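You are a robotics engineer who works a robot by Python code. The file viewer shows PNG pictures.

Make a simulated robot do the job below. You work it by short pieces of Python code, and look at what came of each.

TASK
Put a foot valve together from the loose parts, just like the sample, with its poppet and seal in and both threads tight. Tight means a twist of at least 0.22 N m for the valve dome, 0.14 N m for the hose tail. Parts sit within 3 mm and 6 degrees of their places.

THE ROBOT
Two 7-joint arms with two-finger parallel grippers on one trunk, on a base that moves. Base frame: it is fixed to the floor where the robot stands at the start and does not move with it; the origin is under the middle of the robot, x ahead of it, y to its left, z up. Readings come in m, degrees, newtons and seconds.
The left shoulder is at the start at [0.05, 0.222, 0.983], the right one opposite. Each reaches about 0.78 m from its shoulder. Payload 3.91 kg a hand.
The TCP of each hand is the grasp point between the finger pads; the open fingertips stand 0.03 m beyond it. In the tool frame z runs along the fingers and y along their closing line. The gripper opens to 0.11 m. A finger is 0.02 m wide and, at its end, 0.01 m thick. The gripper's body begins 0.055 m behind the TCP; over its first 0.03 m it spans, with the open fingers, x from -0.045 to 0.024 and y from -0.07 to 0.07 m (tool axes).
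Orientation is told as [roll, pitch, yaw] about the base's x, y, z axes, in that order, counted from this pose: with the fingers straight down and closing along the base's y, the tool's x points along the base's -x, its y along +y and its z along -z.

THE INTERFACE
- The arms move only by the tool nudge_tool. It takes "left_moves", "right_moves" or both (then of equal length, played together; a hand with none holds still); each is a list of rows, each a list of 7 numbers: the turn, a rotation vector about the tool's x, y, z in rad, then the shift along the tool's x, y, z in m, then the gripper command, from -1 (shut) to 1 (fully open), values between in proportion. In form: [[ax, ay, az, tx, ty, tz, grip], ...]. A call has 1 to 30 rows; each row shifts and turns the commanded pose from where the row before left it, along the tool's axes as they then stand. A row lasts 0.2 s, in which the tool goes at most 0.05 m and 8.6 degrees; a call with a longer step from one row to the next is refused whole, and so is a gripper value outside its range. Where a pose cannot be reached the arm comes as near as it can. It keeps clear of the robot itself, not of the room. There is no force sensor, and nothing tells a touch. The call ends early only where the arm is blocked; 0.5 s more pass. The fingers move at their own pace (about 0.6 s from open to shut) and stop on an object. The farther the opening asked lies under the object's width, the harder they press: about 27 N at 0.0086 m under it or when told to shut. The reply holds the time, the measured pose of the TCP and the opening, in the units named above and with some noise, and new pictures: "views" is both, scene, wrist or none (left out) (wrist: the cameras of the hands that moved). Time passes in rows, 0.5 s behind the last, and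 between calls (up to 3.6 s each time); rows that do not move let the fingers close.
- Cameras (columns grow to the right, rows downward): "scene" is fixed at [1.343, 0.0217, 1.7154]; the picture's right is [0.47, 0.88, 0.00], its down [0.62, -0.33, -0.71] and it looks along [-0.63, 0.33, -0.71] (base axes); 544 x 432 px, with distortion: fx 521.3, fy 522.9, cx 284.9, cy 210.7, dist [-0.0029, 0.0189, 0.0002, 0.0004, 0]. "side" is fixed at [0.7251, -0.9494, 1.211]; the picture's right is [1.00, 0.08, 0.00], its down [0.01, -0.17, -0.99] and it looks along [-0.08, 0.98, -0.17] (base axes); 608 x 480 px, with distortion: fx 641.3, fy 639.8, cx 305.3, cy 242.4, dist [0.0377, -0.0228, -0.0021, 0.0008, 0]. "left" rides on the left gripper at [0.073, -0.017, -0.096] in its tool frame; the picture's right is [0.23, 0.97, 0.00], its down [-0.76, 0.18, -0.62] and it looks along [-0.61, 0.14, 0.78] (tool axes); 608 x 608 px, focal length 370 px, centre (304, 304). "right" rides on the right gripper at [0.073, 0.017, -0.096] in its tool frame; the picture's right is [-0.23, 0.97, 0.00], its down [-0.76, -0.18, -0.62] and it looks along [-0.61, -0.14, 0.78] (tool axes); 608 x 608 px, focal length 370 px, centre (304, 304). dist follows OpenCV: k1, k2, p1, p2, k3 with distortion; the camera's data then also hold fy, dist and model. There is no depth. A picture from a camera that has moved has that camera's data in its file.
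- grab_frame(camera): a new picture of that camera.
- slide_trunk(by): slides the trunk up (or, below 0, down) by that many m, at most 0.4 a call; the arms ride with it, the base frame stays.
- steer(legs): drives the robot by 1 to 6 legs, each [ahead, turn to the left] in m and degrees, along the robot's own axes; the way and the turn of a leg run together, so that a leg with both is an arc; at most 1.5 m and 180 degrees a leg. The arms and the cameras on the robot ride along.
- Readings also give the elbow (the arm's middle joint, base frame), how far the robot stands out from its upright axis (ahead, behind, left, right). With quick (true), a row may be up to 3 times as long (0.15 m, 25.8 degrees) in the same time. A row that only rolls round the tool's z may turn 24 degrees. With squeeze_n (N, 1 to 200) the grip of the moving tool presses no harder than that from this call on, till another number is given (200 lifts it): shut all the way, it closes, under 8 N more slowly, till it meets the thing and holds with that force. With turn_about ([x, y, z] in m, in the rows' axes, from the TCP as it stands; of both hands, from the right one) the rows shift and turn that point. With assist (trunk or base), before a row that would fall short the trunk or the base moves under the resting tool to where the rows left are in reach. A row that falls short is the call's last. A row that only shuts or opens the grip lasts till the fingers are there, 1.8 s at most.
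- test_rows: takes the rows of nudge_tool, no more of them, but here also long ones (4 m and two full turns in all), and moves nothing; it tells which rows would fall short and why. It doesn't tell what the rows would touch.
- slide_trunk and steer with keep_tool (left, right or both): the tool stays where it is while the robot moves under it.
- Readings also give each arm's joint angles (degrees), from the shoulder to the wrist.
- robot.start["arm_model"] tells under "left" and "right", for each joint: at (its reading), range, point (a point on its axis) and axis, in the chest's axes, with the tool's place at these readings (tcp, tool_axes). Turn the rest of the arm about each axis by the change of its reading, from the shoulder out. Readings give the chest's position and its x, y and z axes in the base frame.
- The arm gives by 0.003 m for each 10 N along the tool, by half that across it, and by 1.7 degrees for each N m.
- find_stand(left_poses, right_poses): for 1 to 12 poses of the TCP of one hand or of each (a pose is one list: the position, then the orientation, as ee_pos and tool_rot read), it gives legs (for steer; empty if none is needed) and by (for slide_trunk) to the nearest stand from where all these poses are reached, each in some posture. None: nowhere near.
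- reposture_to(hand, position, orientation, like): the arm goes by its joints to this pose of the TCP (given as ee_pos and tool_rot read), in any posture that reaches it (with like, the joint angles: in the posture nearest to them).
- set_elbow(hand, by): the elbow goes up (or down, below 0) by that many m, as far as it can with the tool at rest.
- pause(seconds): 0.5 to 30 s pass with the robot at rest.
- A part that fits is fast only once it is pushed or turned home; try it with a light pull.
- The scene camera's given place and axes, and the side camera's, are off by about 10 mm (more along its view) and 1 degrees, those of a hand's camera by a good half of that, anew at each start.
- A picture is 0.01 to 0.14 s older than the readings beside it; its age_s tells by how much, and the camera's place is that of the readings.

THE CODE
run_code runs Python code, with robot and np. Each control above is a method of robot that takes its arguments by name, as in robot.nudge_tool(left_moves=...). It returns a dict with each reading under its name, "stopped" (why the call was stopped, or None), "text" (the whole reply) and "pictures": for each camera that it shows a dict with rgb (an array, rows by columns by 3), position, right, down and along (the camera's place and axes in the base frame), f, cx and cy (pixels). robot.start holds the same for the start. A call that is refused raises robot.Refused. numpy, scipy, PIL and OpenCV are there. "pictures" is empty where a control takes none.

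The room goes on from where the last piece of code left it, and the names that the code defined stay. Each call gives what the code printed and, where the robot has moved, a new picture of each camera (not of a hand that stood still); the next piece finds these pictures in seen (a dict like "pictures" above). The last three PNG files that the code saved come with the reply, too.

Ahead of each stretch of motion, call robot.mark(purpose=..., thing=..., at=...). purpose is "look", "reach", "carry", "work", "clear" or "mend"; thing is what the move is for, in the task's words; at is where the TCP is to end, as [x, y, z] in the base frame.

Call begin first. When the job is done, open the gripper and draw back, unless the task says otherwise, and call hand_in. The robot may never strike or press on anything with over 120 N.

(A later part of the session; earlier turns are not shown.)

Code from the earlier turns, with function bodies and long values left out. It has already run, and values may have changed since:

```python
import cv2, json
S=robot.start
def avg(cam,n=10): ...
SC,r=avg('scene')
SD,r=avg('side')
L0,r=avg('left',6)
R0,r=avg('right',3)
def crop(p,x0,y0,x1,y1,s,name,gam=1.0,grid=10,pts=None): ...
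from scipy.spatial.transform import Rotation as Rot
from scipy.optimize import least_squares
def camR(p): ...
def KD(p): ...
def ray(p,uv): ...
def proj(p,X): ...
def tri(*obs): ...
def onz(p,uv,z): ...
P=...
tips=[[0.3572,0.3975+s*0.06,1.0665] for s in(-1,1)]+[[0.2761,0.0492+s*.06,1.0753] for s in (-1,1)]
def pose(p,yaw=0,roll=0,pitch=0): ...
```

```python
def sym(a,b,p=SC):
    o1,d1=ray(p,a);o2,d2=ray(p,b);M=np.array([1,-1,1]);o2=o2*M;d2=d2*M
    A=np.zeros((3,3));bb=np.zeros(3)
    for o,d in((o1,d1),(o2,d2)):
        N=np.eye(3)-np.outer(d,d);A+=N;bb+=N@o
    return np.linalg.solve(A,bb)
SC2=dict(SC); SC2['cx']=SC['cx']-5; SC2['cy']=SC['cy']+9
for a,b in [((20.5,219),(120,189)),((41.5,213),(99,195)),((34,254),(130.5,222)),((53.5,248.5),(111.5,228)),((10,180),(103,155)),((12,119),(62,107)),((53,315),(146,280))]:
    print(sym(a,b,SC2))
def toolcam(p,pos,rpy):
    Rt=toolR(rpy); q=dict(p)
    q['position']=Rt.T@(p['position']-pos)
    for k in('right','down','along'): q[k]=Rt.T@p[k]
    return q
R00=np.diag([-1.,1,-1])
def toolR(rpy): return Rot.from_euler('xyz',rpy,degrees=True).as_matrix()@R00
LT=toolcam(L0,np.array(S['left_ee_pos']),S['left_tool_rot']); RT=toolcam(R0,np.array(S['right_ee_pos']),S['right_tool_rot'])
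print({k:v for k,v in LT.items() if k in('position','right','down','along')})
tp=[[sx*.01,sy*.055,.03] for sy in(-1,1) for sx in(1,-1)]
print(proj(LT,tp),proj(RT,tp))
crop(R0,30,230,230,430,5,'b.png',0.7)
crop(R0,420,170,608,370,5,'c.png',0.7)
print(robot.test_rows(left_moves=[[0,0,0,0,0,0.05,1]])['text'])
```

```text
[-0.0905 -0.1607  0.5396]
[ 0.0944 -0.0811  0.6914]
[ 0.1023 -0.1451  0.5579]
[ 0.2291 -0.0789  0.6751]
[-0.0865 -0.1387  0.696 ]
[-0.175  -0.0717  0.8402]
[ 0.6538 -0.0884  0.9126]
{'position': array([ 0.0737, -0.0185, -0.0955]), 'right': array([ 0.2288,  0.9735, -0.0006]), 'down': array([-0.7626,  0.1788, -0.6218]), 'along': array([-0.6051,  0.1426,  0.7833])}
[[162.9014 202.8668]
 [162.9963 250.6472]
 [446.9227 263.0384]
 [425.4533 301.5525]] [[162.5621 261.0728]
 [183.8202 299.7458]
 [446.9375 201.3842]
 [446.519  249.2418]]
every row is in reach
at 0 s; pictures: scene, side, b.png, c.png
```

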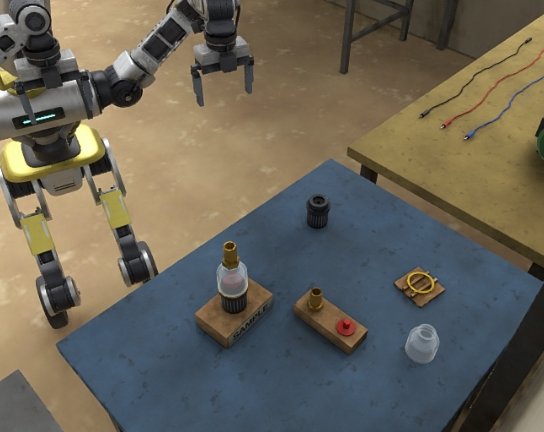

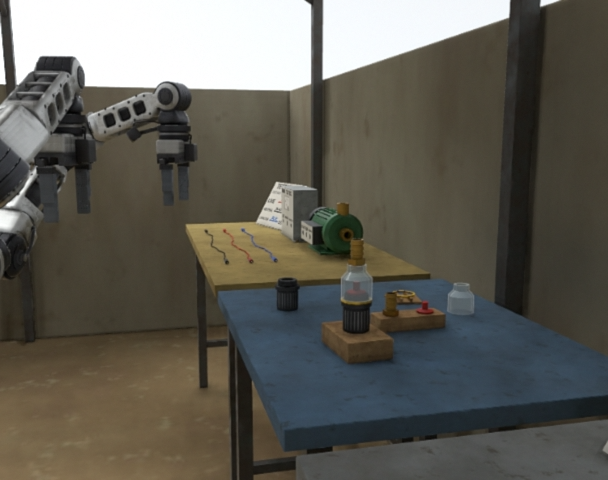

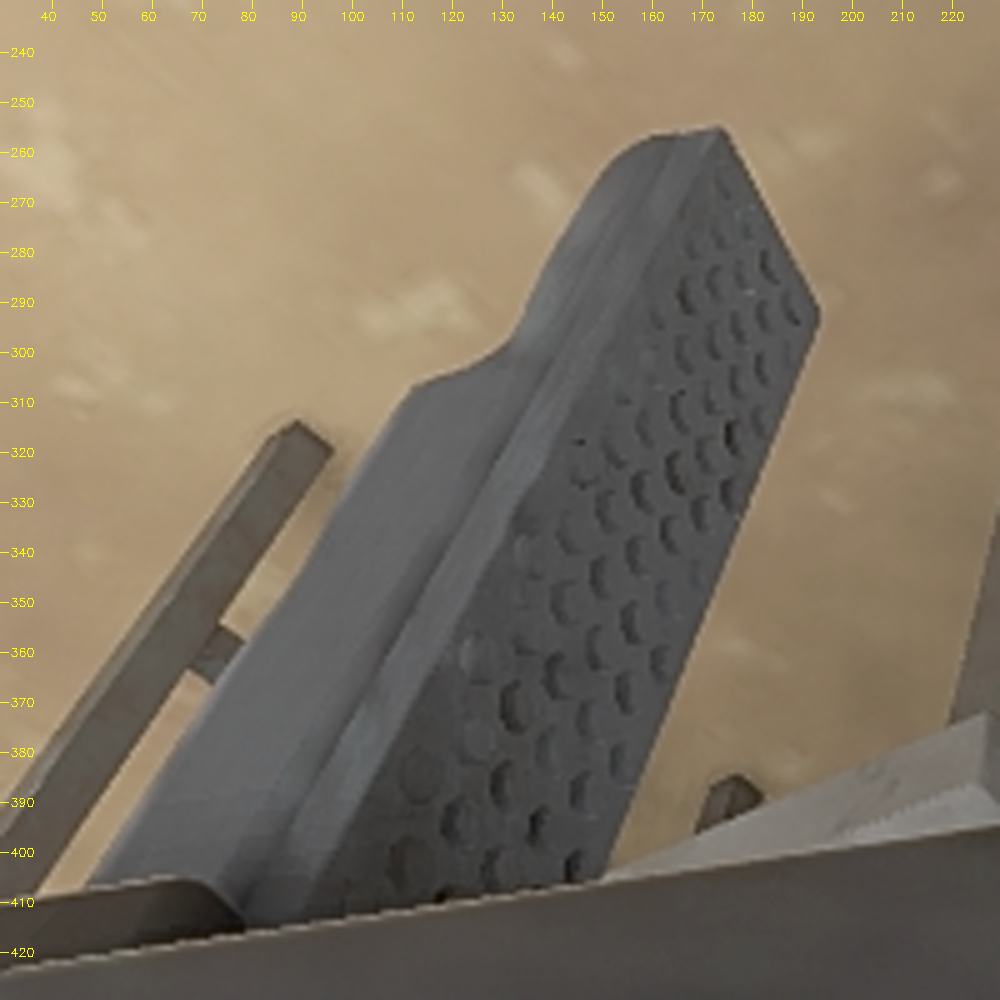

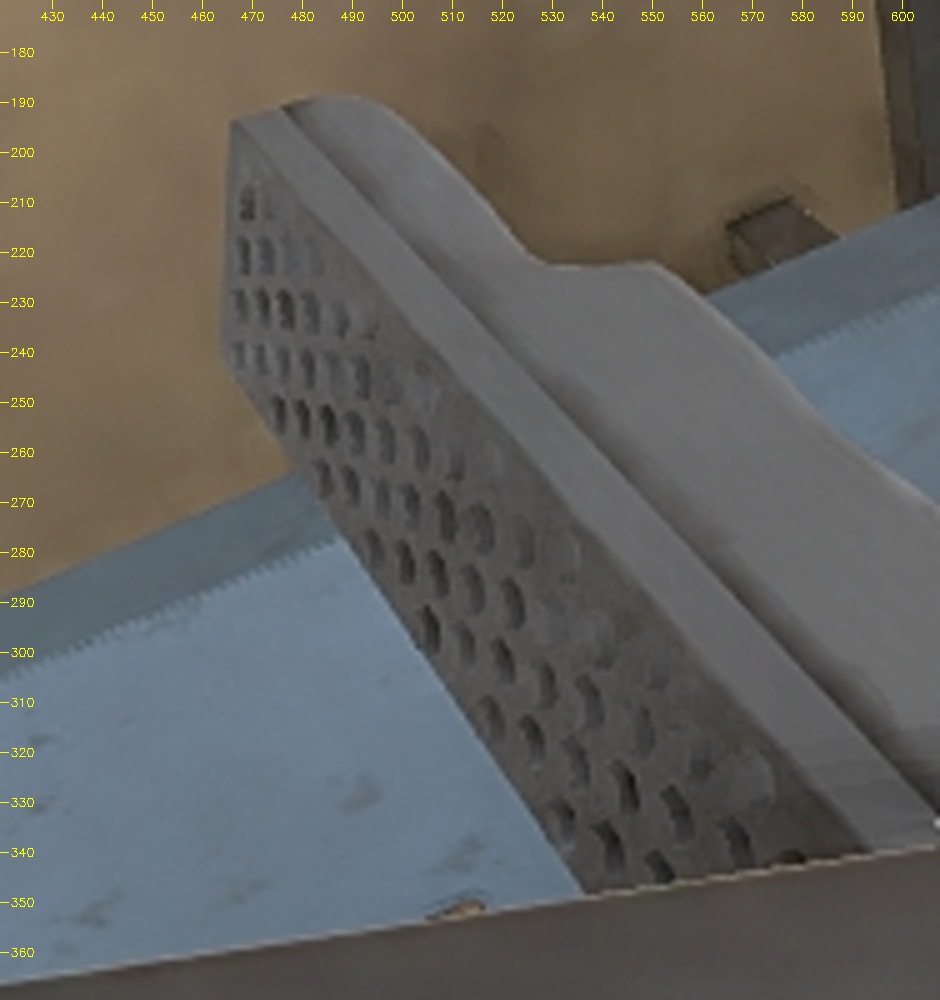

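```python
def adj(p,x):
    q={k:v for k,v in p.items()}
    Rm=Rot.from_rotvec(x[:3]).as_matrix()
    q['position']=np.array(p['position'])+x[3:6]
    for k in('right','down','along'): q[k]=Rm@np.array(p[k])
    return q
def handcam(T,pos,Rt):
    q=dict(T); q['position']=pos+Rt@T['position']
    for k in('right','down','along'): q[k]=Rt@T[k]
    return q
def nomcam(pos,rt,dn,al):
    U,_,Vt=np.linalg.svd(np.array([rt,dn,al])); M=U@Vt
    return dict(position=np.array(pos),right=M[0],down=M[1],along=M[2],f=370.2,cx=303.5,cy=303.5)
LN=nomcam([0.073,-0.017,-0.096],LT['right'],LT['down'],LT['along']); RN=nomcam([0.073,0.017,-0.096],RT['right'],RT['down'],RT['along'])
lp0=np.array([0.3566,0.397,1.097]); rp0=np.array([0.2753,0.0493,1.106])
names=list(P.keys())
obs=[]
for k,(a,b) in P.items():
    w=2 if k.startswith('tab') else .7
    obs+= [('sc',k,a,w),('sd',k,b,w)]
obs+=[('L','body',(369.5,348.8),.7),('L','tabc',(563,201),2),('R','tabc2',(262,370),2),('L','sb3',(168,349),1.5),('sc','sb3',(237.5,271.5),4)]
names.append('sb3')
known=[('sc',tips[0],(200,103.5)),('sc',tips[1],(247.8,91.3)),('sc',tips[2],(33,121.5)),('sc',tips[3],(90,108)),('sd',tips[0],(168,205)),('sd',tips[1],(183,199.5)),('sd',tips[2],(50.5,221.7)),('sd',tips[3],(83.3,212.8))]
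fL=np.array([(159,193),(159,240),(455,257),(433,295.5)]);fR=np.array([(174,255),(193.5,292.5),(466,194),(464.5,241)])
X0=np.array([tri((SC,P[k][0]),(SD,P[k][1]))[0] if k in P else [0.68,0.27,0.838] for k in names])
def unpack(x):
    Lc=adj(LN,x[12:18]);Rc=adj(RN,x[18:24])
    return {'sc':adj(SC,x[:6]),'sd':adj(SD,x[6:12]),'L':handcam(Lc,lp0,R00),'R':handcam(Rc,rp0,R00),'Lc':Lc,'Rc':Rc},dict(zip(names,x[27:].reshape(-1,3)))
def res(x):
    C,X=unpack(x);r=[]
    for c,k,uv,w in obs: r+=list((proj(C[c],X[k])[0]-uv)/w)
    for c,Y,uv in known: r+=list((proj(C[c],np.array(Y)-[0,0,x[24]])[0]-uv)/.8)
    t=[[sx*(.01+x[25]),sy*(.055+x[26]),.03+x[24]] for sy in(-1,1) for sx in(1,-1)]
    r+=list((proj(C['Lc'],t)-fL).ravel()/1)+list((proj(C['Rc'],t)-fR).ravel()/1)
    for i,s in((0,1),(6,1),(12,.55),(18,.55)): r+=list(x[i:i+3]/(.011*s))+list(x[i+3:i+6]/(.007*s))
    r+=[x[24]/.003,x[25]/.001,x[26]/.001]
    r+=[(X['tabc'][2]-X['tabc2'][2])/.003,(X['blk1b'][2]-X['tabc'][2])/.003,(X['blk1'][2]-X['blk2'][2])/.001,(X['sb'][2]-X['sb2'][2])/.001,(X['sb'][2]-X['sb3'][2])/.001]
    return np.array(r)
sol=least_squares(res,np.r_[np.zeros(27),X0.ravel()])
C,X=unpack(sol.x);print(sol.cost,sol.x[:27].round(4))
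for k in X: print(k,X[k])
SCa,SDa=C['sc'],C['sd']
print('wheel',onz(SCa,(57,327),0.03),onz(C['R'],(195,50),0.08))
for nm,uv in [('hipfront',(57,171)),('hipR',(10,180)),('hipL',(103,155)),('waistbase',(52,152)),('disp',(38,115)),('kneeR',(60,298)),('kneeL',(136,271)),('belly',(66,190))]:
    print(nm,[onz(SCa,uv,z).round(3).tolist() for z in ((.7,.75,.8,.85,.98) if 'knee' not in nm else (.2,.3,.4,.5))])
zt=X['tabc'][2]
for uv in [(332,159),(57,344),(541,286)]: print(onz(SCa,uv,zt))
for uv in [(388,105),(446,101),(135,127),(80,130)]: print('legs',onz(C['L'],uv,0))
```

```text
10.922903222393156 [ 0.0163  0.0055 -0.0019  0.0054  0.0008  0.0072  0.0054 -0.001  -0.0098  0.0007  0.0008 -0.0069  0.0032  0.0015 -0.0007 -0.0042 -0.0012  0.0018
  0.002  -0.0028 -0.0017 -0.0006 -0.0055 -0.0006 -0.0007 -0.0005  0.0006]
stail [0.7415 0.2382 1.0167]
tail [0.8167 0.3856 0.8795]
pop [0.8921 0.4125 0.8543]
body [0.5825 0.5298 0.8727]
dome [0.9866 0.5326 0.8678]
seal [0.8631 0.6273 0.819 ]
blk1 [0.9334 0.3993 0.8302]
blk1b [0.9337 0.3994 0.8011]
blk2 [0.794  0.3483 0.8303]
sb [0.8102 0.1911 0.8395]
sb2 [0.7276 0.1566 0.8396]
tabc [0.3829 0.6954 0.7989]
tabc2 [ 0.6418 -0.1088  0.798 ]
sb3 [0.6757 0.2825 0.8396]
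wheel [-0.0228 -0.2013  0.03  ] [ 0.2235 -0.2248  0.08  ]
hipfront [[-0.046, -0.008, 0.7], [0.022, -0.006, 0.75], [0.09, -0.005, 0.8], [0.158, -0.003, 0.85], [0.335, 0.001, 0.98]]
hipR [[-0.067, -0.139, 0.7], [0.002, -0.131, 0.75], [0.072, -0.123, 0.8], [0.141, -0.115, 0.85], [0.321, -0.095, 0.98]]
hipL [[-0.061, 0.135, 0.7], [0.008, 0.13, 0.75], [0.077, 0.124, 0.8], [0.145, 0.119, 0.85], [0.325, 0.104, 0.98]]
waistbase [[-0.149, -0.004, 0.7], [-0.076, -0.002, 0.75], [-0.003, -0.001, 0.8], [0.07, 0.0, 0.85], [0.261, 0.003, 0.98]]
disp [[-0.383, -0.008, 0.7], [-0.298, -0.007, 0.75], [-0.213, -0.005, 0.8], [-0.129, -0.004, 0.85], [0.091, 0.0, 0.98]]
kneeR [[-0.004, -0.147, 0.2], [0.085, -0.135, 0.3], [0.174, -0.124, 0.4], [0.263, -0.113, 0.5]]
kneeL [[-0.0, 0.128, 0.2], [0.088, 0.121, 0.3], [0.177, 0.114, 0.4], [0.266, 0.107, 0.5]]
belly [[0.054, -0.001, 0.7], [0.117, 0.0, 0.75], [0.18, 0.001, 0.8], [0.244, 0.003, 0.85], [0.408, 0.006, 0.98]]
[0.387  0.6953 0.7989]
[ 0.6408 -0.1072  0.7989]
[0.9853 0.8736 0.7989]
legs [0.4393 0.6618 0.    ]
legs [0.3916 0.8195 0.    ]
legs [ 0.6679 -0.0505  0.    ]
legs [ 0.7144 -0.2114 -0.    ]
at 0 s; pictures: none, as the robot has not moved
```

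```python
AM=S['arm_model']
def fk(h,q,full=False):
    m=AM[h];T=np.eye(4);pts=[]
    for i in range(7):
        p=np.array(m['point'][i]);a=np.array(m['axis'][i]);a=a/np.linalg.norm(a)
        pts.append(T[:3,:3]@p+T[:3,3])
        Rm=Rot.from_rotvec(a*np.radians(q[i]-m['at'][i])).as_matrix();E=np.eye(4);E[:3,:3]=Rm;E[:3,3]=p-Rm@p;T=T@E
    pos=T[:3,:3]@np.array(m['tcp'])+T[:3,3];Rt=T[:3,:3]@np.array(m['tool_axes']).T
    return (pos,Rt,np.array(pts)) if full else (pos,Rt)
def Rz(d): return Rot.from_euler('z',d,degrees=True).as_matrix()
def TR(yaw,tilt=0): # fingers lean toward azimuth yaw by tilt from straight down
    return Rz(yaw)@Rot.from_euler('y',-tilt,degrees=True).as_matrix()@R00
def ik(h,pos,Rt,chest,head,q0,wreg=1e-4):
    p=Rz(-head)@(np.array(pos)-chest);Rc=Rz(-head)@Rt;rg=np.array(AM[h]['range'])
    q0=np.clip(q0,rg[:,0]+.6,rg[:,1]-.6)
    def f(q):
        a,b=fk(h,q);return np.r_[(a-p)*10,Rot.from_matrix(b@Rc.T).as_rotvec(),wreg*(q-q0)]
    s=least_squares(f,q0,bounds=(rg[:,0]+.5,rg[:,1]-.5))
    pts=fk(h,s.x,True)[2]
    return s.x,np.linalg.norm(s.fun[:6]),Rz(head)@pts[3]+chest
B=np.array([0.5825,0.5298,0.799])
qL=np.array(AM['left']['at']);qR=np.array(AM['right']['at'])
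def evalstand(x,y,hd,dz,az=80):
    ch=np.array([x,y,0.984+dz]);print('--',x,y,hd,dz)
    q=qL
    for nm,p,Rt in [('pop',[.892,.4125,.865],TR(10)),('bodyhi',B+[0,0,.17],TR(10)),('body',B+[0,0,.1],TR(10)),('seal',[.863,.627,.845],TR(18)),('dome',[.9866,.5326,.84],TR(20,20)),('bodyd',B+[0,0,.1],TR(20,20)),('tail',[.8167,.3856,.87],TR(10)),('tailhi',B+[0,0,.2],TR(10))]:
        q,e,el=ik('left',p,Rt,ch,hd,q);print(nm,q.round(),round(e,3),el.round(3))
    Rt=TR(az,70);q=qR;p1=B+[0,0,.027]-Rt[:,2]*.018
    p0=np.array([x,y,dz])+Rz(hd)@rp0
    for t in np.linspace(0,1,8):
        q,e,el=ik('right',p0+(p1-p0)*t,TR(hd+(az-hd)*t,70*t),ch,hd,q)
    print('hold',q.round(),round(e,3),el.round(3))
evalstand(.3626,.147,0,.06)
evalstand(.375,.10,0,.06,75)
```

```text
-- 0.3626 0.147 0 0.06
pop [-61. 146.  42.  78. 122. -68.  37.] 0.0 [0.644 0.522 1.154]
bodyhi [ 28. 146. -31. 135. 134. -65.  16.] 0.0 [0.315 0.542 1.267]
body [ 19. 141. -37. 140. 121. -51.  23.] 0.0 [0.354 0.565 1.261]
seal [ 72.  59. -61.  63.  76. -98.  19.] 0.0 [0.577 0.615 1.001]
dome [ 75.  41. -64.  57.  61. -80.  33.] 0.0 [0.641 0.553 0.99 ]
bodyd [ 83. 122. -74. 143.  97. -81.  42.] 0.197 [0.274 0.632 1.066]
tail [ 87.  51. -84. 101.  89. -95.  59.] 0.0 [0.614 0.589 1.037]
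tailhi [  85.  103.  -50.  132.  116. -114.   45.] 0.0 [0.36  0.662 1.062]
hold [  35.  -22.  -84.   85. -163.   40. -161.] 0.043 [0.569 0.057 0.827]
-- 0.375 0.1 0 0.06
pop [-55. 145.  31.  80. 128. -64.  30.] 0.0 [0.639 0.487 1.172]
bodyhi [ 31. 146. -40. 130. 131. -67.   6.] 0.0 [0.313 0.497 1.258]
body [ 25. 141. -48. 134. 120. -54.  12.] 0.0 [0.343 0.522 1.25 ]
seal [ 75.  61. -65.  57.  78. -96.  11.] 0.0 [0.58  0.575 1.011]
dome [ 76.  47. -66.  56.  65. -77.  27.] 0.0 [0.638 0.526 0.997]
bodyd [ 86. 132. -78. 143.  90. -77.  32.] 0.046 [0.241 0.556 1.059]
tail [ 89.  59. -86. 103.  90. -94.  53.] 0.0 [0.594 0.568 1.042]
tailhi [  86.  111.  -53.  127.  112. -114.   31.] 0.0 [0.334 0.606 1.063]
hold [  37.  -22.  -87.   79. -163.   24. -157.] 0.405 [0.585 0.01  0.83 ]
at 0 s; pictures: none, as the robot has not moved
```

```python
rng=np.random.default_rng(0)
def allik(h,pos,Rt,chest,head,n=25):
    rg=np.array(AM[h]['range']);out=[]
    for i in range(n):
        q0=rg[:,0]+rng.random(7)*(rg[:,1]-rg[:,0])
        q,e,el=ik(h,pos,Rt,chest,head,q0,1e-5)
        if e<2e-3: out.append((float(np.min(np.minimum(q-rg[:,0],rg[:,1]-q))),q,el))
    out.sort(key=lambda t:-t[0]);return out
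import time;t=time.time()
def show(h,nm,p,Rt,ch,hd,k=4):
    o=allik(h,p,Rt,ch,hd,14);print(h,nm,len(o))
    for m,q,el in o[:k]: print('    ',round(m),q.round(),el.round(3))
ch=np.array([.3626,.147,1.05])
for az in(60,75):
    Rt=TR(az,70);show('right','hold%d'%az,B+[0,0,.027]-Rt[:,2]*.018,Rt,ch,0,7)
ch2=np.array([.287,.417,1.05])
for az in(-50,-30):
    Rt=TR(az,70);show('left','hold%d'%az,B+[0,0,.027]-Rt[:,2]*.018,Rt,ch2,38,7)
print(time.time()-t)
print(onz(SCa,(347,149),.8),tri((SCa,(347,149)),(SDa,(217,288))))
```

```text
right hold60 0
right hold75 0
left hold-50 7
     21 [  73.   36. -106.  123.   31.   -8.   34.] [0.281 0.896 0.972]
     21 [  73.   36. -106.  123.   30.   -8.   35.] [0.281 0.896 0.973]
     19 [  93.   27. -128.  123.  119.   16.  -43.] [0.329 0.887 1.052]
     18 [  83.   33. -117.  123.  146.    8.  -76.] [0.304 0.896 1.011]
     7 [  47.   37.  -79.  123. -112.   26.  165.] [0.237 0.866 0.884]
     1 [  76.   35. -109.  123. -163.    7. -130.] [0.286 0.897 0.982]
     1 [  76.   35. -109.  123. -163.    7. -130.] [0.286 0.897 0.982]
left hold-30 10
     11 [ 57.  35. -97. 133.  -3. -37.  61.] [0.265 0.875 0.909]
     11 [  63.   34. -103.  133.   -7.  -38.   70.] [0.278 0.881 0.929]
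     11 [  -5.    8.  -38.  133. -147.   60.  154.] [0.163 0.64  0.753]
     11 [ -13.   -3.  -31.  133. -146.   68.  141.] [0.167 0.571 0.757]
     11 [-18. -12. -27. 133.  33. -73. -48.] [0.177 0.522 0.769]
     7 [   2.   16.  -45.  133. -148.   54.  165.] [0.167 0.691 0.76 ]
     1 [  31.   32.  -72.  133. -163.   40. -155.] [0.211 0.822 0.829]
29.92712640762329
[0.3685 0.7576 0.8   ] (array([0.3637, 0.7621, 0.7929]), [0.0019, 0.0019])
at 0 s; pictures: none, as the robot has not moved
```

```python
print('knee',tri((SCa,(60,298)),(C['R'],(196,14))))
U=np.array([np.cos(np.radians(17.7)),np.sin(np.radians(17.7)),0]);V=np.array([-U[1],U[0],0])
def uv(p): return np.array([np.dot(p[:2],U[:2]),np.dot(p[:2],V[:2])])
st=U*0.385+V*0.32; HD=42.; DZ=0.10
print('stand',st, 'Rsh',uv(st+Rz(HD)@[.05,-.222,0]))
for nm,l in dict(hipR=(.07,-.165),hipR2=(.085,-.125),kneeLin=(.24,.07),kneeLout=(.24,.17),kneeR=(.24,-.17)).items(): print(nm,uv(st+Rz(HD)@[l[0],l[1],0]))
def rows_between(p0,R0_,p1,R1,g,n=None,dmax=.045,amax=8.):
    rv=Rot.from_matrix(R0_.T@R1).as_rotvec();d=np.array(p1)-p0
    if n is None: n=int(max(1,np.ceil(np.linalg.norm(d)/dmax),np.ceil(np.degrees(np.linalg.norm(rv))/amax)))
    rows=[];Rc=R0_
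    for i in range(n):
        rows.append(list(rv/n)+list(Rc.T@d/n)+[g]);Rc=Rc@Rot.from_rotvec(rv/n).as_matrix()
    return rows
def eq(p,Rt): return Rz(-HD)@(np.array(p)-st)-[0,0,DZ],Rz(-HD)@Rt
def testseq(h,seq):
    p,Rt=(rp0 if h=='right' else lp0),R00;rows=[]
    for a,b in seq:
        a,b=eq(a,b);rows+=rows_between(p,Rt,a,b,1,n=1);p,Rt=a,b
    return robot.test_rows(**{h+'_moves':rows})['text']
POP=np.array([.892,.4125,.865]);SEAL=np.array([.863,.627,.845]);DOME=np.array([.9866,.5326,.845]);TAIL=np.array([.8167,.3856,.875])
up=lambda z:np.array([0,0,z])
for az in(-55,-40,-25):
    Rt=TR(az,70);p=B+up(.027)-Rt[:,2]*.018
    print(az,testseq('left',[(p-Rt[:,2]*.08,Rt),(p,Rt)]))
for y in(20,0,-30):
    print(y,'pop',testseq('right',[(POP+up(.1),TR(y)),(POP,TR(y)),(POP+up(.08),TR(y)),(B+up(.15),TR(y+30)),(B+up(.1),TR(y+30))]))
    print(y,'seal',testseq('right',[(SEAL+up(.1),TR(y)),(SEAL,TR(y))]))
    for t in(0,10,20): print(y,t,'dome',testseq('right',[(DOME+up(.08),TR(y,t)),(DOME,TR(y,t))]))
print('rails',onz(SCa,(403,288),.815),onz(SCa,(427,272),.815),onz(SCa,(412,294.5),.815),onz(SCa,(435.5,279),.815))
```

```text
knee (array([ 0.1701, -0.1236,  0.3952]), [0.0013, 0.0013])
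stand [0.2695 0.4219 0.    ] Rsh [0.5219 0.1382]
hipR [0.5167 0.1984]
hipR2 [0.5139 0.2411]
kneeLin [0.5749 0.4826]
kneeLout [0.5338 0.5737]
kneeR [0.6737 0.2638]
-55 left hand would fall short: row 1, 2 (row 1: joint 1, 5 at its end (1 is at the shoulder); short by 0.094 m and 19.0 degrees; another posture of the arm reaches the last pose; with assist the robot looks for a place from which the rows are in reach)
-40 left hand would fall short: row 1, 2 (row 1: joint 4 at its end (1 is at the shoulder); short by 0.224 m and 42.0 degrees; another posture of the arm reaches the last pose; with assist the robot looks for a place from which the rows are in reach)
-25 left hand would fall short: row 1, 2 (row 1: joint 4 at its end (1 is at the shoulder); short by 0.285 m and 48.0 degrees; another posture of the arm reaches the last pose; with assist the robot looks for a place from which the rows are in reach)
20 pop every row is in reach
20 seal every row is in reach
20 0 dome every row is in reach
20 10 dome every row is in reach
20 20 dome every row is in reach
0 pop every row is in reach
0 seal every row is in reach
0 0 dome every row is in reach
0 10 dome every row is in reach
0 20 dome every row is in reach
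-30 pop every row is in reach
-30 seal every row is in reach
-30 0 dome every row is in reach
-30 10 dome every row is in reach
-30 20 dome every row is in reach
rails [0.8568 0.586  0.815 ] [0.8455 0.6612 0.815 ] [0.8798 0.5926 0.815 ] [0.8699 0.6652 0.815 ]
at 0 s; pictures: scene, side
```

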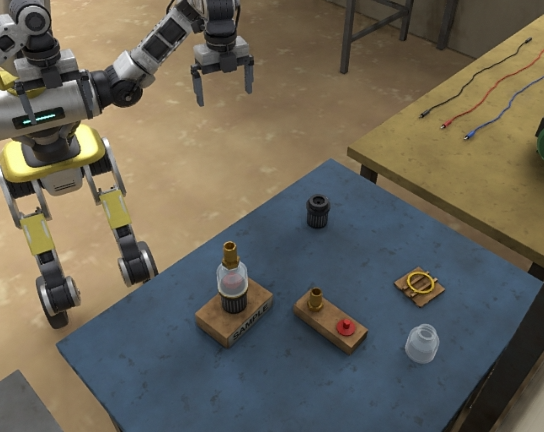

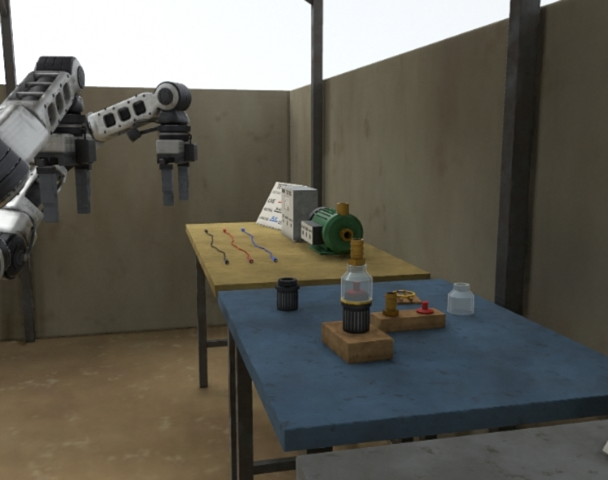

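```python
st=U*0.402+V*0.315; HD=44.
def drive(s,legs):
    x,y,h=s
    for d,t in legs:
        c=d*(np.sinc(t/360.)); a=np.radians(h+t/2); x+=c*np.cos(a);y+=c*np.sin(a);h+=t
    return np.array([x,y,h])
s0=[-0.001,0.0016,0]
f=least_squares(lambda z:(drive(s0,[(0.08,z[0]),(z[1],HD-z[0])])[:2]-st[:2]),[70,.45]).x
print(st,f)
k=(f[1]-0.10)/f[1]
robot.mark(purpose='reach',thing='valve body and loose parts',at=[0.43,0.66,1.205])
r=robot.slide_trunk(by=0.10);print(r['text'])
r=robot.steer(legs=[[0.08,float(f[0])],[float(f[1]*k),float((HD-f[0])*k)]]);print(r['text'])
print(drive(s0,[(0.08,f[0]),(f[1]*k,(HD-f[0])*k)]))
```

```text
[0.2872 0.4223 0.    ] [73.4607  0.4449]
clock: 1.8
left_ee_pos: [0.3576, 0.3956, 1.1959]
left_tool_rot: [0.0, -0.1, 0.0]
left_opening: 0.1099
left_joint angles: [-7.1, 130.7, 28.2, 82.9, 130.4, -108.9, 13.0]
left_elbow: [0.0927, 0.4428, 1.2794]
right_ee_pos: [0.2745, 0.049, 1.2058]
right_tool_rot: [0.0, 0.0, 0.0]
right_opening: 0.11
right_joint angles: [125.6, 0.5, -65.8, 80.9, -54.8, 115.2, -83.6]
right_elbow: [0.2856, -0.2072, 1.2637]
trunk travel left (down, up): [-0.325, 0.157]
robot x, y, heading: [-0.001, 0.0016, -0.0]
stands out: [0.402, 0.293, 0.511, 0.293]
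chest position: [-0.0003, -0.0002, 1.0824]
chest axes: [[1.0, 0.0, 0.0], [0.0, 1.0, 0.0], [0.0, 0.0, 1.0]]
clock: 7.0
left_ee_pos: [0.1498, 0.8698, 1.1964]
left_tool_rot: [0.0, 0.1, 50.1]
left_opening: 0.1099
left_joint angles: [-7.3, 131.0, 28.3, 82.6, 130.5, -109.0, 12.9]
left_elbow: [-0.0554, 0.6932, 1.2817]
right_ee_pos: [0.36, 0.581, 1.2057]
right_tool_rot: [0.1, 0.2, 49.9]
right_opening: 0.11
right_joint angles: [125.6, 0.5, -65.7, 80.8, -54.8, 115.3, -83.6]
right_elbow: [0.5623, 0.4273, 1.2606]
trunk travel left (down, up): [-0.324, 0.158]
robot x, y, heading: [0.221, 0.3365, 49.8]
stands out: [0.404, 0.293, 0.51, 0.293]
chest position: [0.2207, 0.3398, 1.0831]
chest axes: [[0.6436, 0.7654, -0.0016], [-0.7654, 0.6436, 0.0001], [0.0011, 0.0012, 1.0]]
[ 0.2194  0.3488 50.6222]
at 7 s; pictures: scene, right, left, side
```

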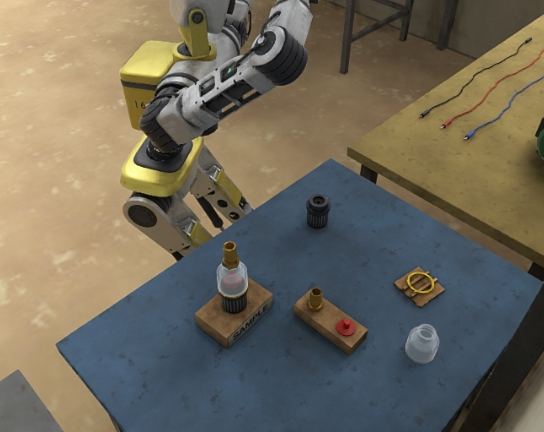

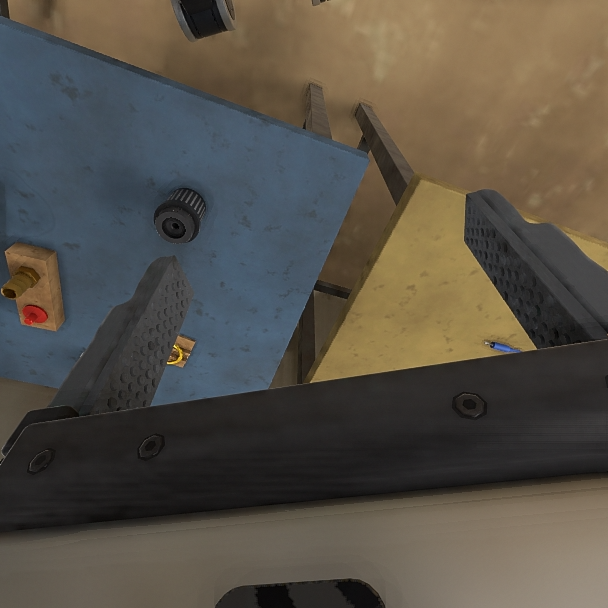

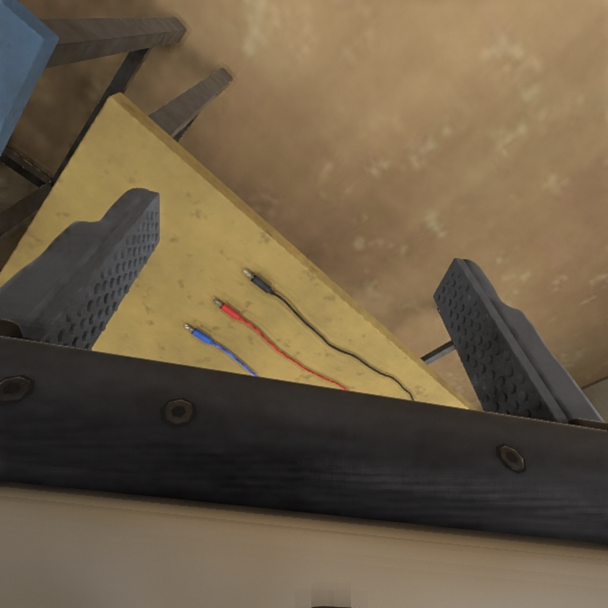

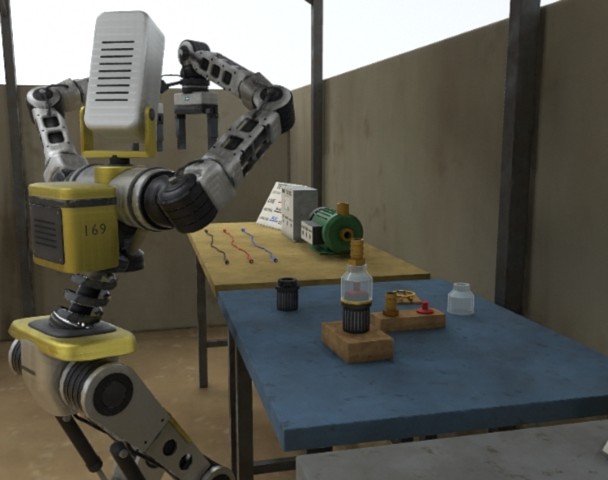

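```python
def rd(n=6,cams=('right',)):
    "average readings and frames while standing"
    out={};P_={h:[] for h in('left','right')};Q_={h:[] for h in('left','right')};O={h:[] for h in('left','right')}
    for c in cams:
        ims=[];pos=[];ax=[]
        for i in range(n):
            r=robot.grab_frame(camera=c);p=r['pictures'][c];ims.append(p['rgb'].astype(float));pos.append(p['position']);ax.append(camR(p))
        p=dict(p);p['rgb']=np.mean(ims,0).round().astype(np.uint8);p['position']=np.mean(pos,0)
        Uu,_,Vt=np.linalg.svd(np.mean(ax,0));M=Uu@Vt;p['right'],p['down'],p['along']=M
        p['sd']=np.std(pos,0),np.std(ax,0).max();out[c]=p
    return out,r
o,r1=rd(6,('right','left','scene','side'));print(r1.keys(),o['right']['sd'],o['right']['position'])
V1=o
crop(o['scene'],100,120,280,280,5,'a.png',.8)
crop(o['side'],0,290,260,480,4,'b.png',.7)
crop(o['right'],0,170,230,380,5,'c.png',.7)
```

```text
dict_keys(['stopped', 'text', 'taken', 'pictures']) (array([0., 0., 0.]), np.float64(1.1102230246251565e-16)) [0.3018 0.5369 1.3009]
at 7 s; pictures: a.png, b.png, c.png
```

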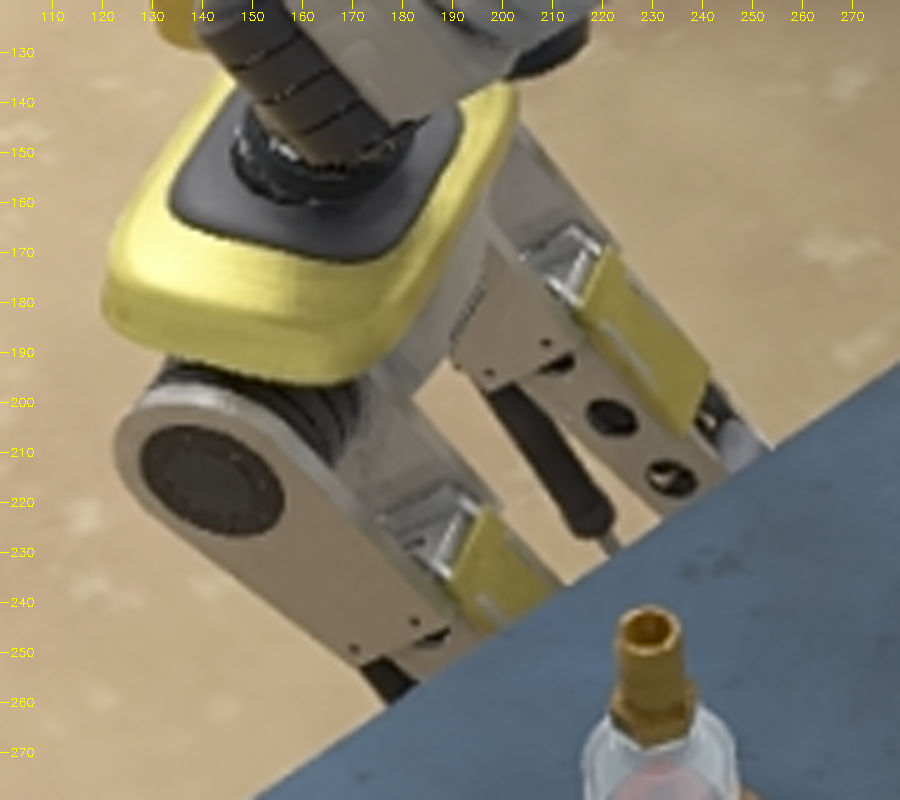

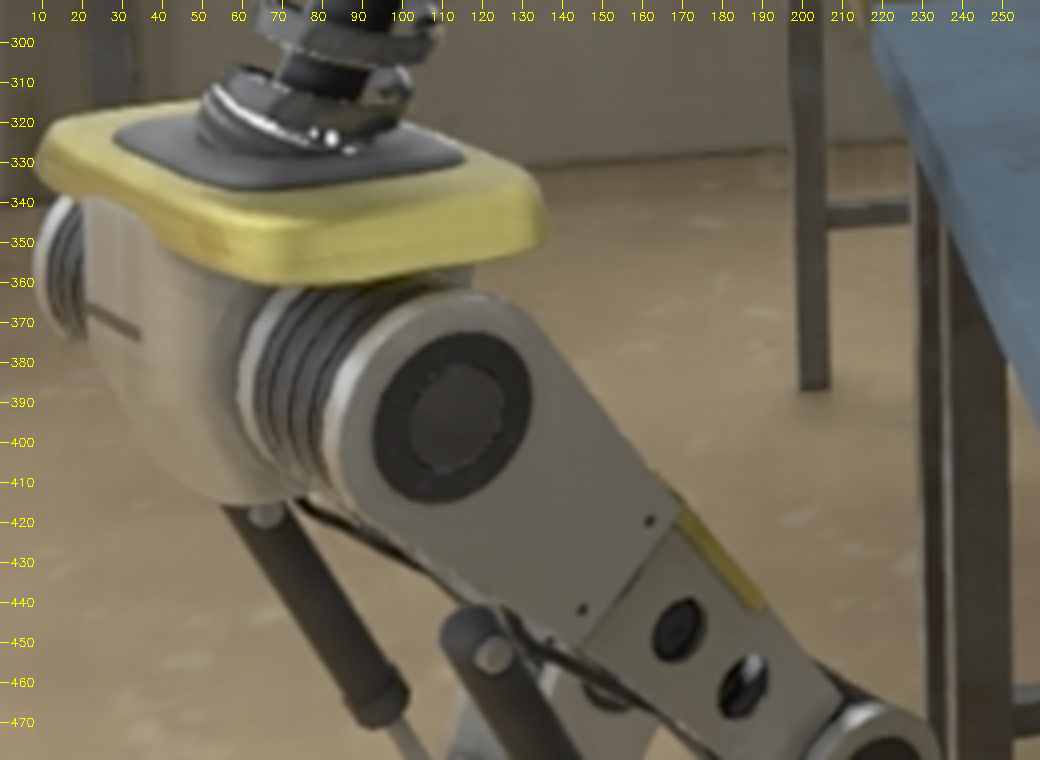

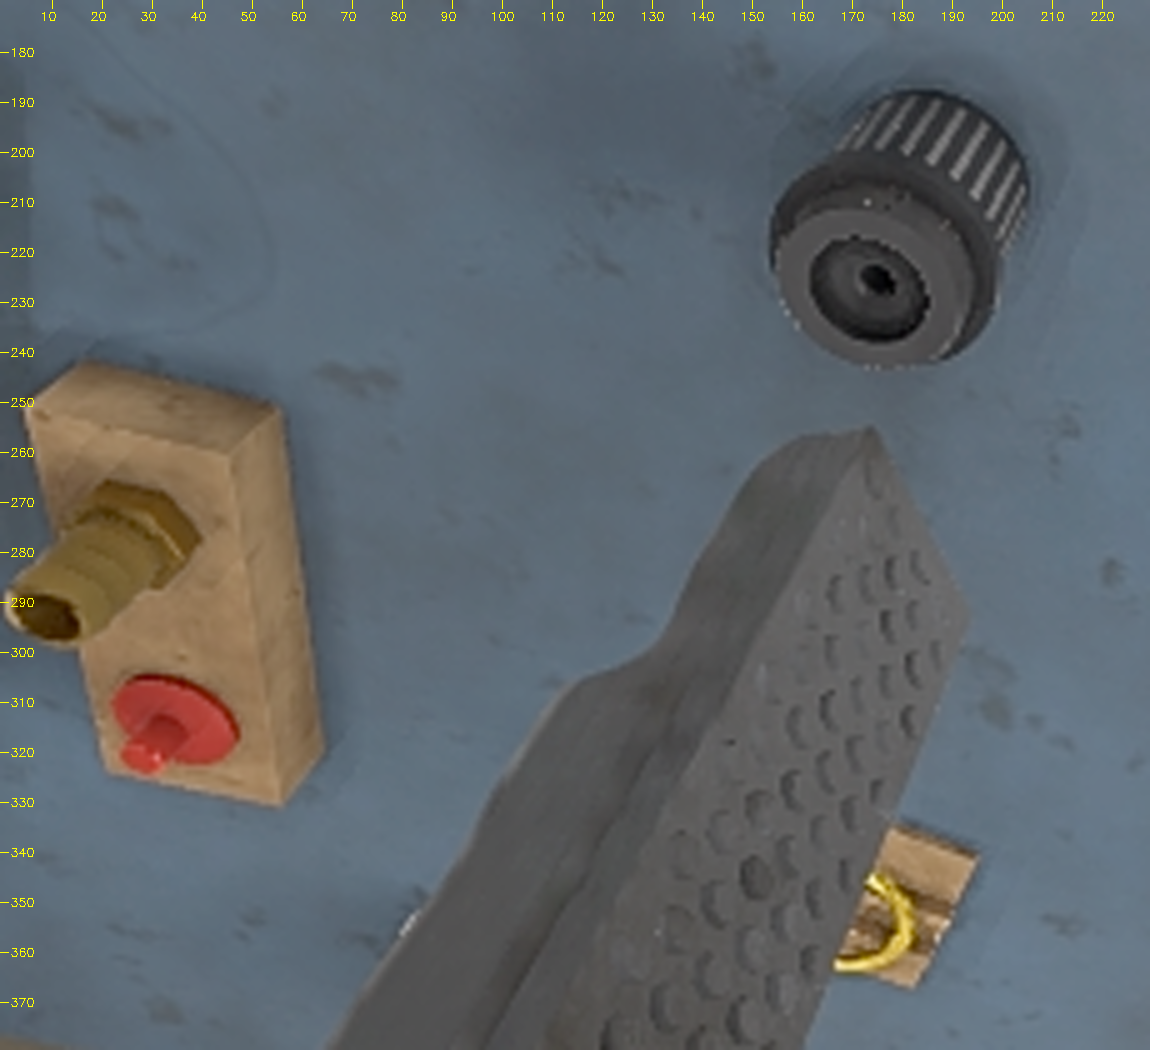

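```python
rb=np.array([0.2207,0.3385,0]);h0=49.85
def loc(p): return Rz(-h0)@(p-rb)
for nm,a,b in [('hipmotor',(142,215.5),(112.5,394)),('hipcorner',(172,194),(136,350)),('bolt',(182.5,244),(162,419.5))]:
    p,e=tri((SCa,a),(SDa,b));print(nm,p,e,loc(p),uv(p))
print(r['pictures']['right']['position'],o['right']['position'],r['pictures']['right']['along'],o['right']['along'])
def tcp_from_cam(p,N):
    Rt=camR(p).T@camR(N); return p['position']-Rt@N['position'],Rt
def rpy(Rt): return Rot.from_matrix(Rt@R00.T).as_euler('xyz',degrees=True)
for h,N in(('left',LN),('right',RN)):
    a,b=tcp_from_cam(o[h],N);print(h,a,rpy(b),r[h+'_ee_pos'],r[h+'_tool_rot'])
a,b=tcp_from_cam(o['right'],RN);Rc=handcam(C['Rc'],a,b)
for k,px in [('body',(173.5,227.5)),('tail',(8.5,293)),('pop',(28,320.5)),('tabc',(369,157))]:
    print(k,proj(Rc,X[k]),px,onz(Rc,px,X[k][2]))
print(uv(onz(Rc,(0,22),.799)),uv(onz(Rc,(369,157),.799)),uv(onz(Rc,(315,86),0)),onz(Rc,(197,22),.4),loc(onz(Rc,(203,12),.42)))
```

```text
hipmotor [0.291  0.1601 0.7308] [0.0005, 0.0005] [-0.091  -0.1688  0.7308] [0.3259 0.0641]
hipcorner [0.3087 0.2466 0.7872] [0.0006, 0.0006] [-0.0135 -0.1265  0.7872] [0.3691 0.1411]
bolt [0.3592 0.2388 0.6455] [0.0004, 0.0004] [ 0.0131 -0.1701  0.6455] [0.4148 0.1183]
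Traceback (most recent call last):
  File "code13", line 6, in <module>
    print(r['pictures']['right']['position'],o['right']['position'],r['pictures']['right']['along'],o['right']['along'])
          ~~~~~~~~~~~~~^^^^^^^^^
KeyError: 'right'
at 7 s; pictures: none, as the robot has not moved
```

```python
def tcp_from_cam(p,N):
    Rt=camR(p).T@camR(N); return p['position']-Rt@N['position'],Rt
def rpy(Rt): return Rot.from_matrix(Rt@R00.T).as_euler('xyz',degrees=True)
for h,N in(('left',LN),('right',RN)):
    a,b=tcp_from_cam(o[h],N);print(h,a,rpy(b),r[h+'_ee_pos'],r[h+'_tool_rot'])
print(seen['right']['position'],o['right']['position'],r1['text'],r1['taken'])
a,b=tcp_from_cam(o['right'],RN);Rc=handcam(C['Rc'],a,b)
for k,px in [('body',(173.5,227.5)),('tail',(8.5,293)),('pop',(28,320.5)),('tabc',(369,157))]:
    print(k,proj(Rc,X[k]),px,onz(Rc,px,X[k][2]))
print(uv(onz(Rc,(0,22),.799)),uv(onz(Rc,(369,157),.799)),uv(onz(Rc,(315,86),0)),onz(Rc,(197,22),.4),loc(onz(Rc,(203,12),.45)))
```

```text
left [0.1494 0.868  1.195 ] [ 0.0316  0.0604 49.8333] [0.1498, 0.8698, 1.1964] [0.0, 0.1, 50.1]
right [0.3618 0.5816 1.2048] [-0.0453  0.0804 49.8507] [0.36, 0.581, 1.2057] [0.1, 0.2, 49.9]
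[0.3018 0.5369 1.3009] [0.3018 0.5369 1.3009] taken 
body [[171.7148 227.2205]] (173.5, 227.5) [0.5815 0.5318 0.8727]
tail [[  7.2129 293.3498]] (8.5, 293) [0.8149 0.3869 0.8795]
pop [[ 25.9937 321.7216]] (28, 320.5) [0.8873 0.4144 0.8543]
tabc [[367.2118 160.3517]] (369, 157) [0.3783 0.6943 0.7989]
[0.5739 0.108 ] [0.5714 0.5464] [0.6203 0.5073] [0.4489 0.3798 0.4   ] [ 0.1691 -0.1199  0.45  ]
at 7 s; pictures: none, as the robot has not moved
```

```python
r=robot.steer(legs=[[0.10,-2.8]]);print(r['text'])
V2,_=rd(4,('right','left'))
for h,N in(('left',LN),('right',RN)):
    a,b=tcp_from_cam(V2[h],N);print(h,a,rpy(b))
```

```text
clock: 11.4
left_ee_pos: [0.2176, 0.9273, 1.1963]
left_tool_rot: [0.1, 0.0, 48.0]
left_opening: 0.1099
left_joint angles: [-7.2, 130.9, 28.3, 82.7, 130.5, -109.0, 13.0]
left_elbow: [0.0039, 0.7611, 1.2824]
right_ee_pos: [0.4184, 0.6334, 1.2052]
right_tool_rot: [0.1, 0.0, 47.8]
right_opening: 0.11
right_joint angles: [125.6, 0.5, -65.7, 80.9, -54.8, 115.3, -83.6]
right_elbow: [0.6177, 0.4705, 1.2601]
trunk travel left (down, up): [-0.324, 0.158]
robot x, y, heading: [0.2674, 0.3985, 48.0]
stands out: [0.403, 0.293, 0.511, 0.293]
chest position: [0.2718, 0.3967, 1.0829]
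chest axes: [[0.6703, 0.7421, 0.0], [-0.7421, 0.6703, 0.0], [0.0, 0.0, 1.0]]
stopped in leg 1: the robot was blocked (the scanner: something stands in the base's way); the commanded pose is now the measured one
left [0.2174 0.9281 1.196 ] [-0.0133 -0.0654 47.8147]
right [0.4192 0.6345 1.2059] [-0.1    -0.076  47.9189]
at 11 s; pictures: scene, right, left, side
```

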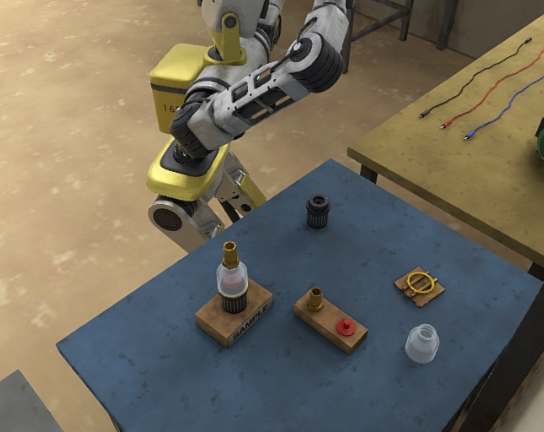

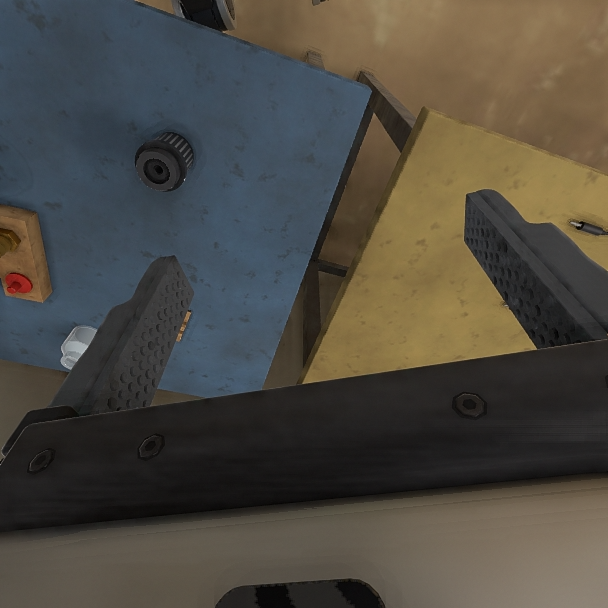

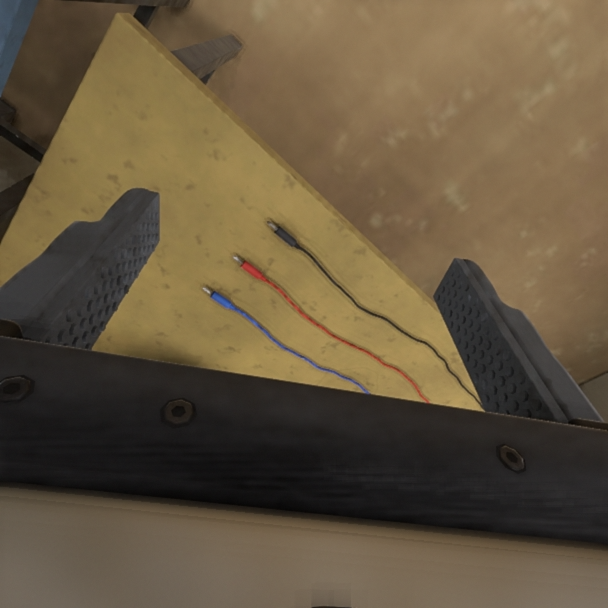

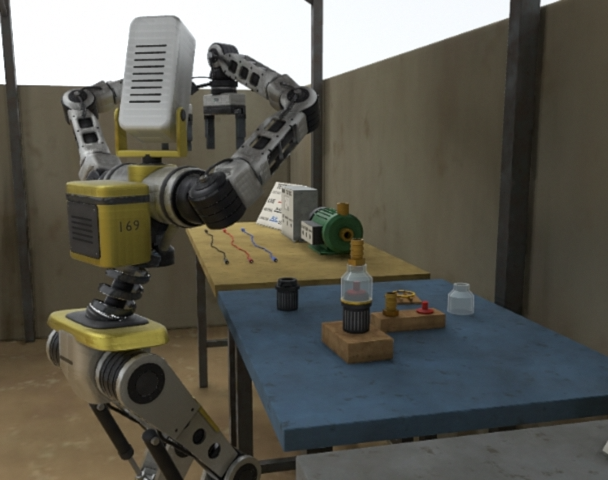

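```python
CH=np.array([0.2708,0.3975,1.083]);HD=47.9
B=np.array([0.582,0.531,0.799])
def ike(h,pos,Rt,q0,elz):
    p=Rz(-HD)@(np.array(pos)-CH);Rc=Rz(-HD)@Rt;rg=np.array(AM[h]['range'])
    def f(q):
        a,b,pts=fk(h,q,True);return np.r_[(a-p)*10,Rot.from_matrix(b@Rc.T).as_rotvec(),(pts[3][2]+CH[2]-elz)*1]
    s=least_squares(f,np.clip(q0,rg[:,0]+1,rg[:,1]-1),bounds=(rg[:,0],rg[:,1]))
    return s.x,np.linalg.norm(s.fun[:6]),Rz(HD)@fk(h,s.x,True)[2][3]+CH
for az in(-25,-40,-55):
    Rt=TR(az,71)
    for ez in(.93,1.0,1.07):
        q,e,el=ike('left',B+up(.027)-Rt[:,2]*.018,Rt,[70,36,-100,120,0,-30,60],ez)
        q2,e2,el2=ike('left',B+up(.12)-Rt[:,2]*.1,Rt,q,ez+.05)
        print(az,ez,q.round(),round(e,3),el.round(2),'|',q2.round(),round(e2,3))
cur={h:tcp_from_cam(V2[h],N) for h,N in(('left',LN),('right',RN))}
def testseq(h,seq):
    p,Rt=cur[h];rows=[]
    for a,b in seq:
        rows+=rows_between(p,Rt,a,b,1,n=1);p,Rt=np.array(a),b
    return robot.test_rows(**{h+'_moves':rows})['text']
for t in (0,5,10):
    print(t,testseq('right',[(POP+up(.12),TR(5)),(DOME+up(.08),TR(0,t)),(DOME+up(.01),TR(0,t))]))
    print(ike('right',DOME+up(.01),TR(0,t),qR,1.12))
for nm,p in(('pop',POP+up(.005)),('tail',TAIL+up(.01)),('seal',SEAL),('body',B+up(.1))):
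    for ez in (1.15,1.22): 
        q,e,el=ike('right',p,TR(5),qR,ez);print(nm,q.round(),round(e,3),el.round(3))
```

```text
-25 0.93 [  57.   25. -101.  120.   -7.  -30.   65.] 0.0 [0.21 0.83 0.93] | [ 64.  42. -85. 144.  25. -37.  46.] 0.022
-25 1.0 [  75.   19. -118.  120.  -25.  -35.   97.] 0.0 [0.26 0.84 1.  ] | [  83.   41. -104.  144.    8.  -33.   71.] 0.022
-25 1.07 [  90.    9. -133.  120.  -35.  -44.  123.] 0.0 [0.31 0.82 1.07] | [ 101.   35. -120.  144.  -12.  -33.  100.] 0.022
-40 0.93 [ 56.  27. -94. 113.  52. -14.   3.] 0.0 [0.2  0.83 0.93] | [ 62.  44. -77. 133.  77. -27.  -7.] 0.0
-40 1.0 [  74.   23. -113.  113.  -30.   -9.   97.] 0.0 [0.24 0.85 1.  ] | [ 81.  45. -96. 132. -96.  14. 172.] 0.027
-40 1.07 [  90.   14. -130.  113.  -63.  -23.  142.] 0.0 [0.29 0.84 1.07] | [ 101.   40. -118.  133.  -38.   -4.  121.] 0.0
-55 0.93 [ 57.  25. -88. 103. -66.  27. 118.] 0.0 [0.22 0.83 0.93] | [ 64.  39. -74. 117. -62.  39. 130.] 0.0
-55 1.0 [  74.   22. -109.  103.  -19.   15.   83.] 0.0 [0.25 0.85 1.  ] | [ 83.  40. -95. 117. -39.  28. 113.] 0.0
-55 1.07 [  90.   14. -128.  103.   51.   20.   24.] 0.0 [0.29 0.84 1.07] | [ 101.   36. -116.  117.    1.   23.   79.] 0.0
0 every row is in reach
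(array([ 100.1074,   31.6762, -147.    ,   31.9645,  -39.8032,   73.3688, -144.1428]), np.float64(0.0029487702975903034), array([0.7512, 0.3784, 1.112 ]))
5 every row is in reach
(array([ 102.0497,   37.2006, -136.6959,   42.819 ,  -56.8416,   68.7805, -135.2172]), np.float64(1.1333191336439902e-10), array([0.7575, 0.3526, 1.12  ]))
10 every row is in reach
(array([ 102.2634,   41.5915, -129.6057,   51.2518,  -70.4712,   66.1927, -127.1066]), np.float64(1.3436373228127486e-15), array([0.7616, 0.3317, 1.12  ]))
pop [ 130.   67. -147.   90.  -75.   71. -124.] 0.0 [0.741 0.183 1.149]
pop [ 129.   67. -147.   90.  -75.   71. -124.] 0.008 [0.742 0.185 1.15 ]
tail [ 142.   83. -147.  111.  -87.   83. -112.] 0.01 [0.716 0.12  1.109]
tail [ 141.   82. -147.  111.  -86.   83. -112.] 0.026 [0.718 0.123 1.114]
seal [ 108.   28. -140.   62.  -53.   64. -119.] 0.0 [0.739 0.393 1.15 ]
seal [ 110.   26. -147.   62.  -47.   61. -121.] 0.008 [0.733 0.401 1.162]
body [ 109.   45. -109.  133.  -83.   77.  -52.] 0.0 [0.759 0.311 1.15 ]
body [ 127.   38. -128.  133.  -76.   62.  -55.] 0.0 [0.732 0.322 1.22 ]
at 11 s; pictures: scene, side
```

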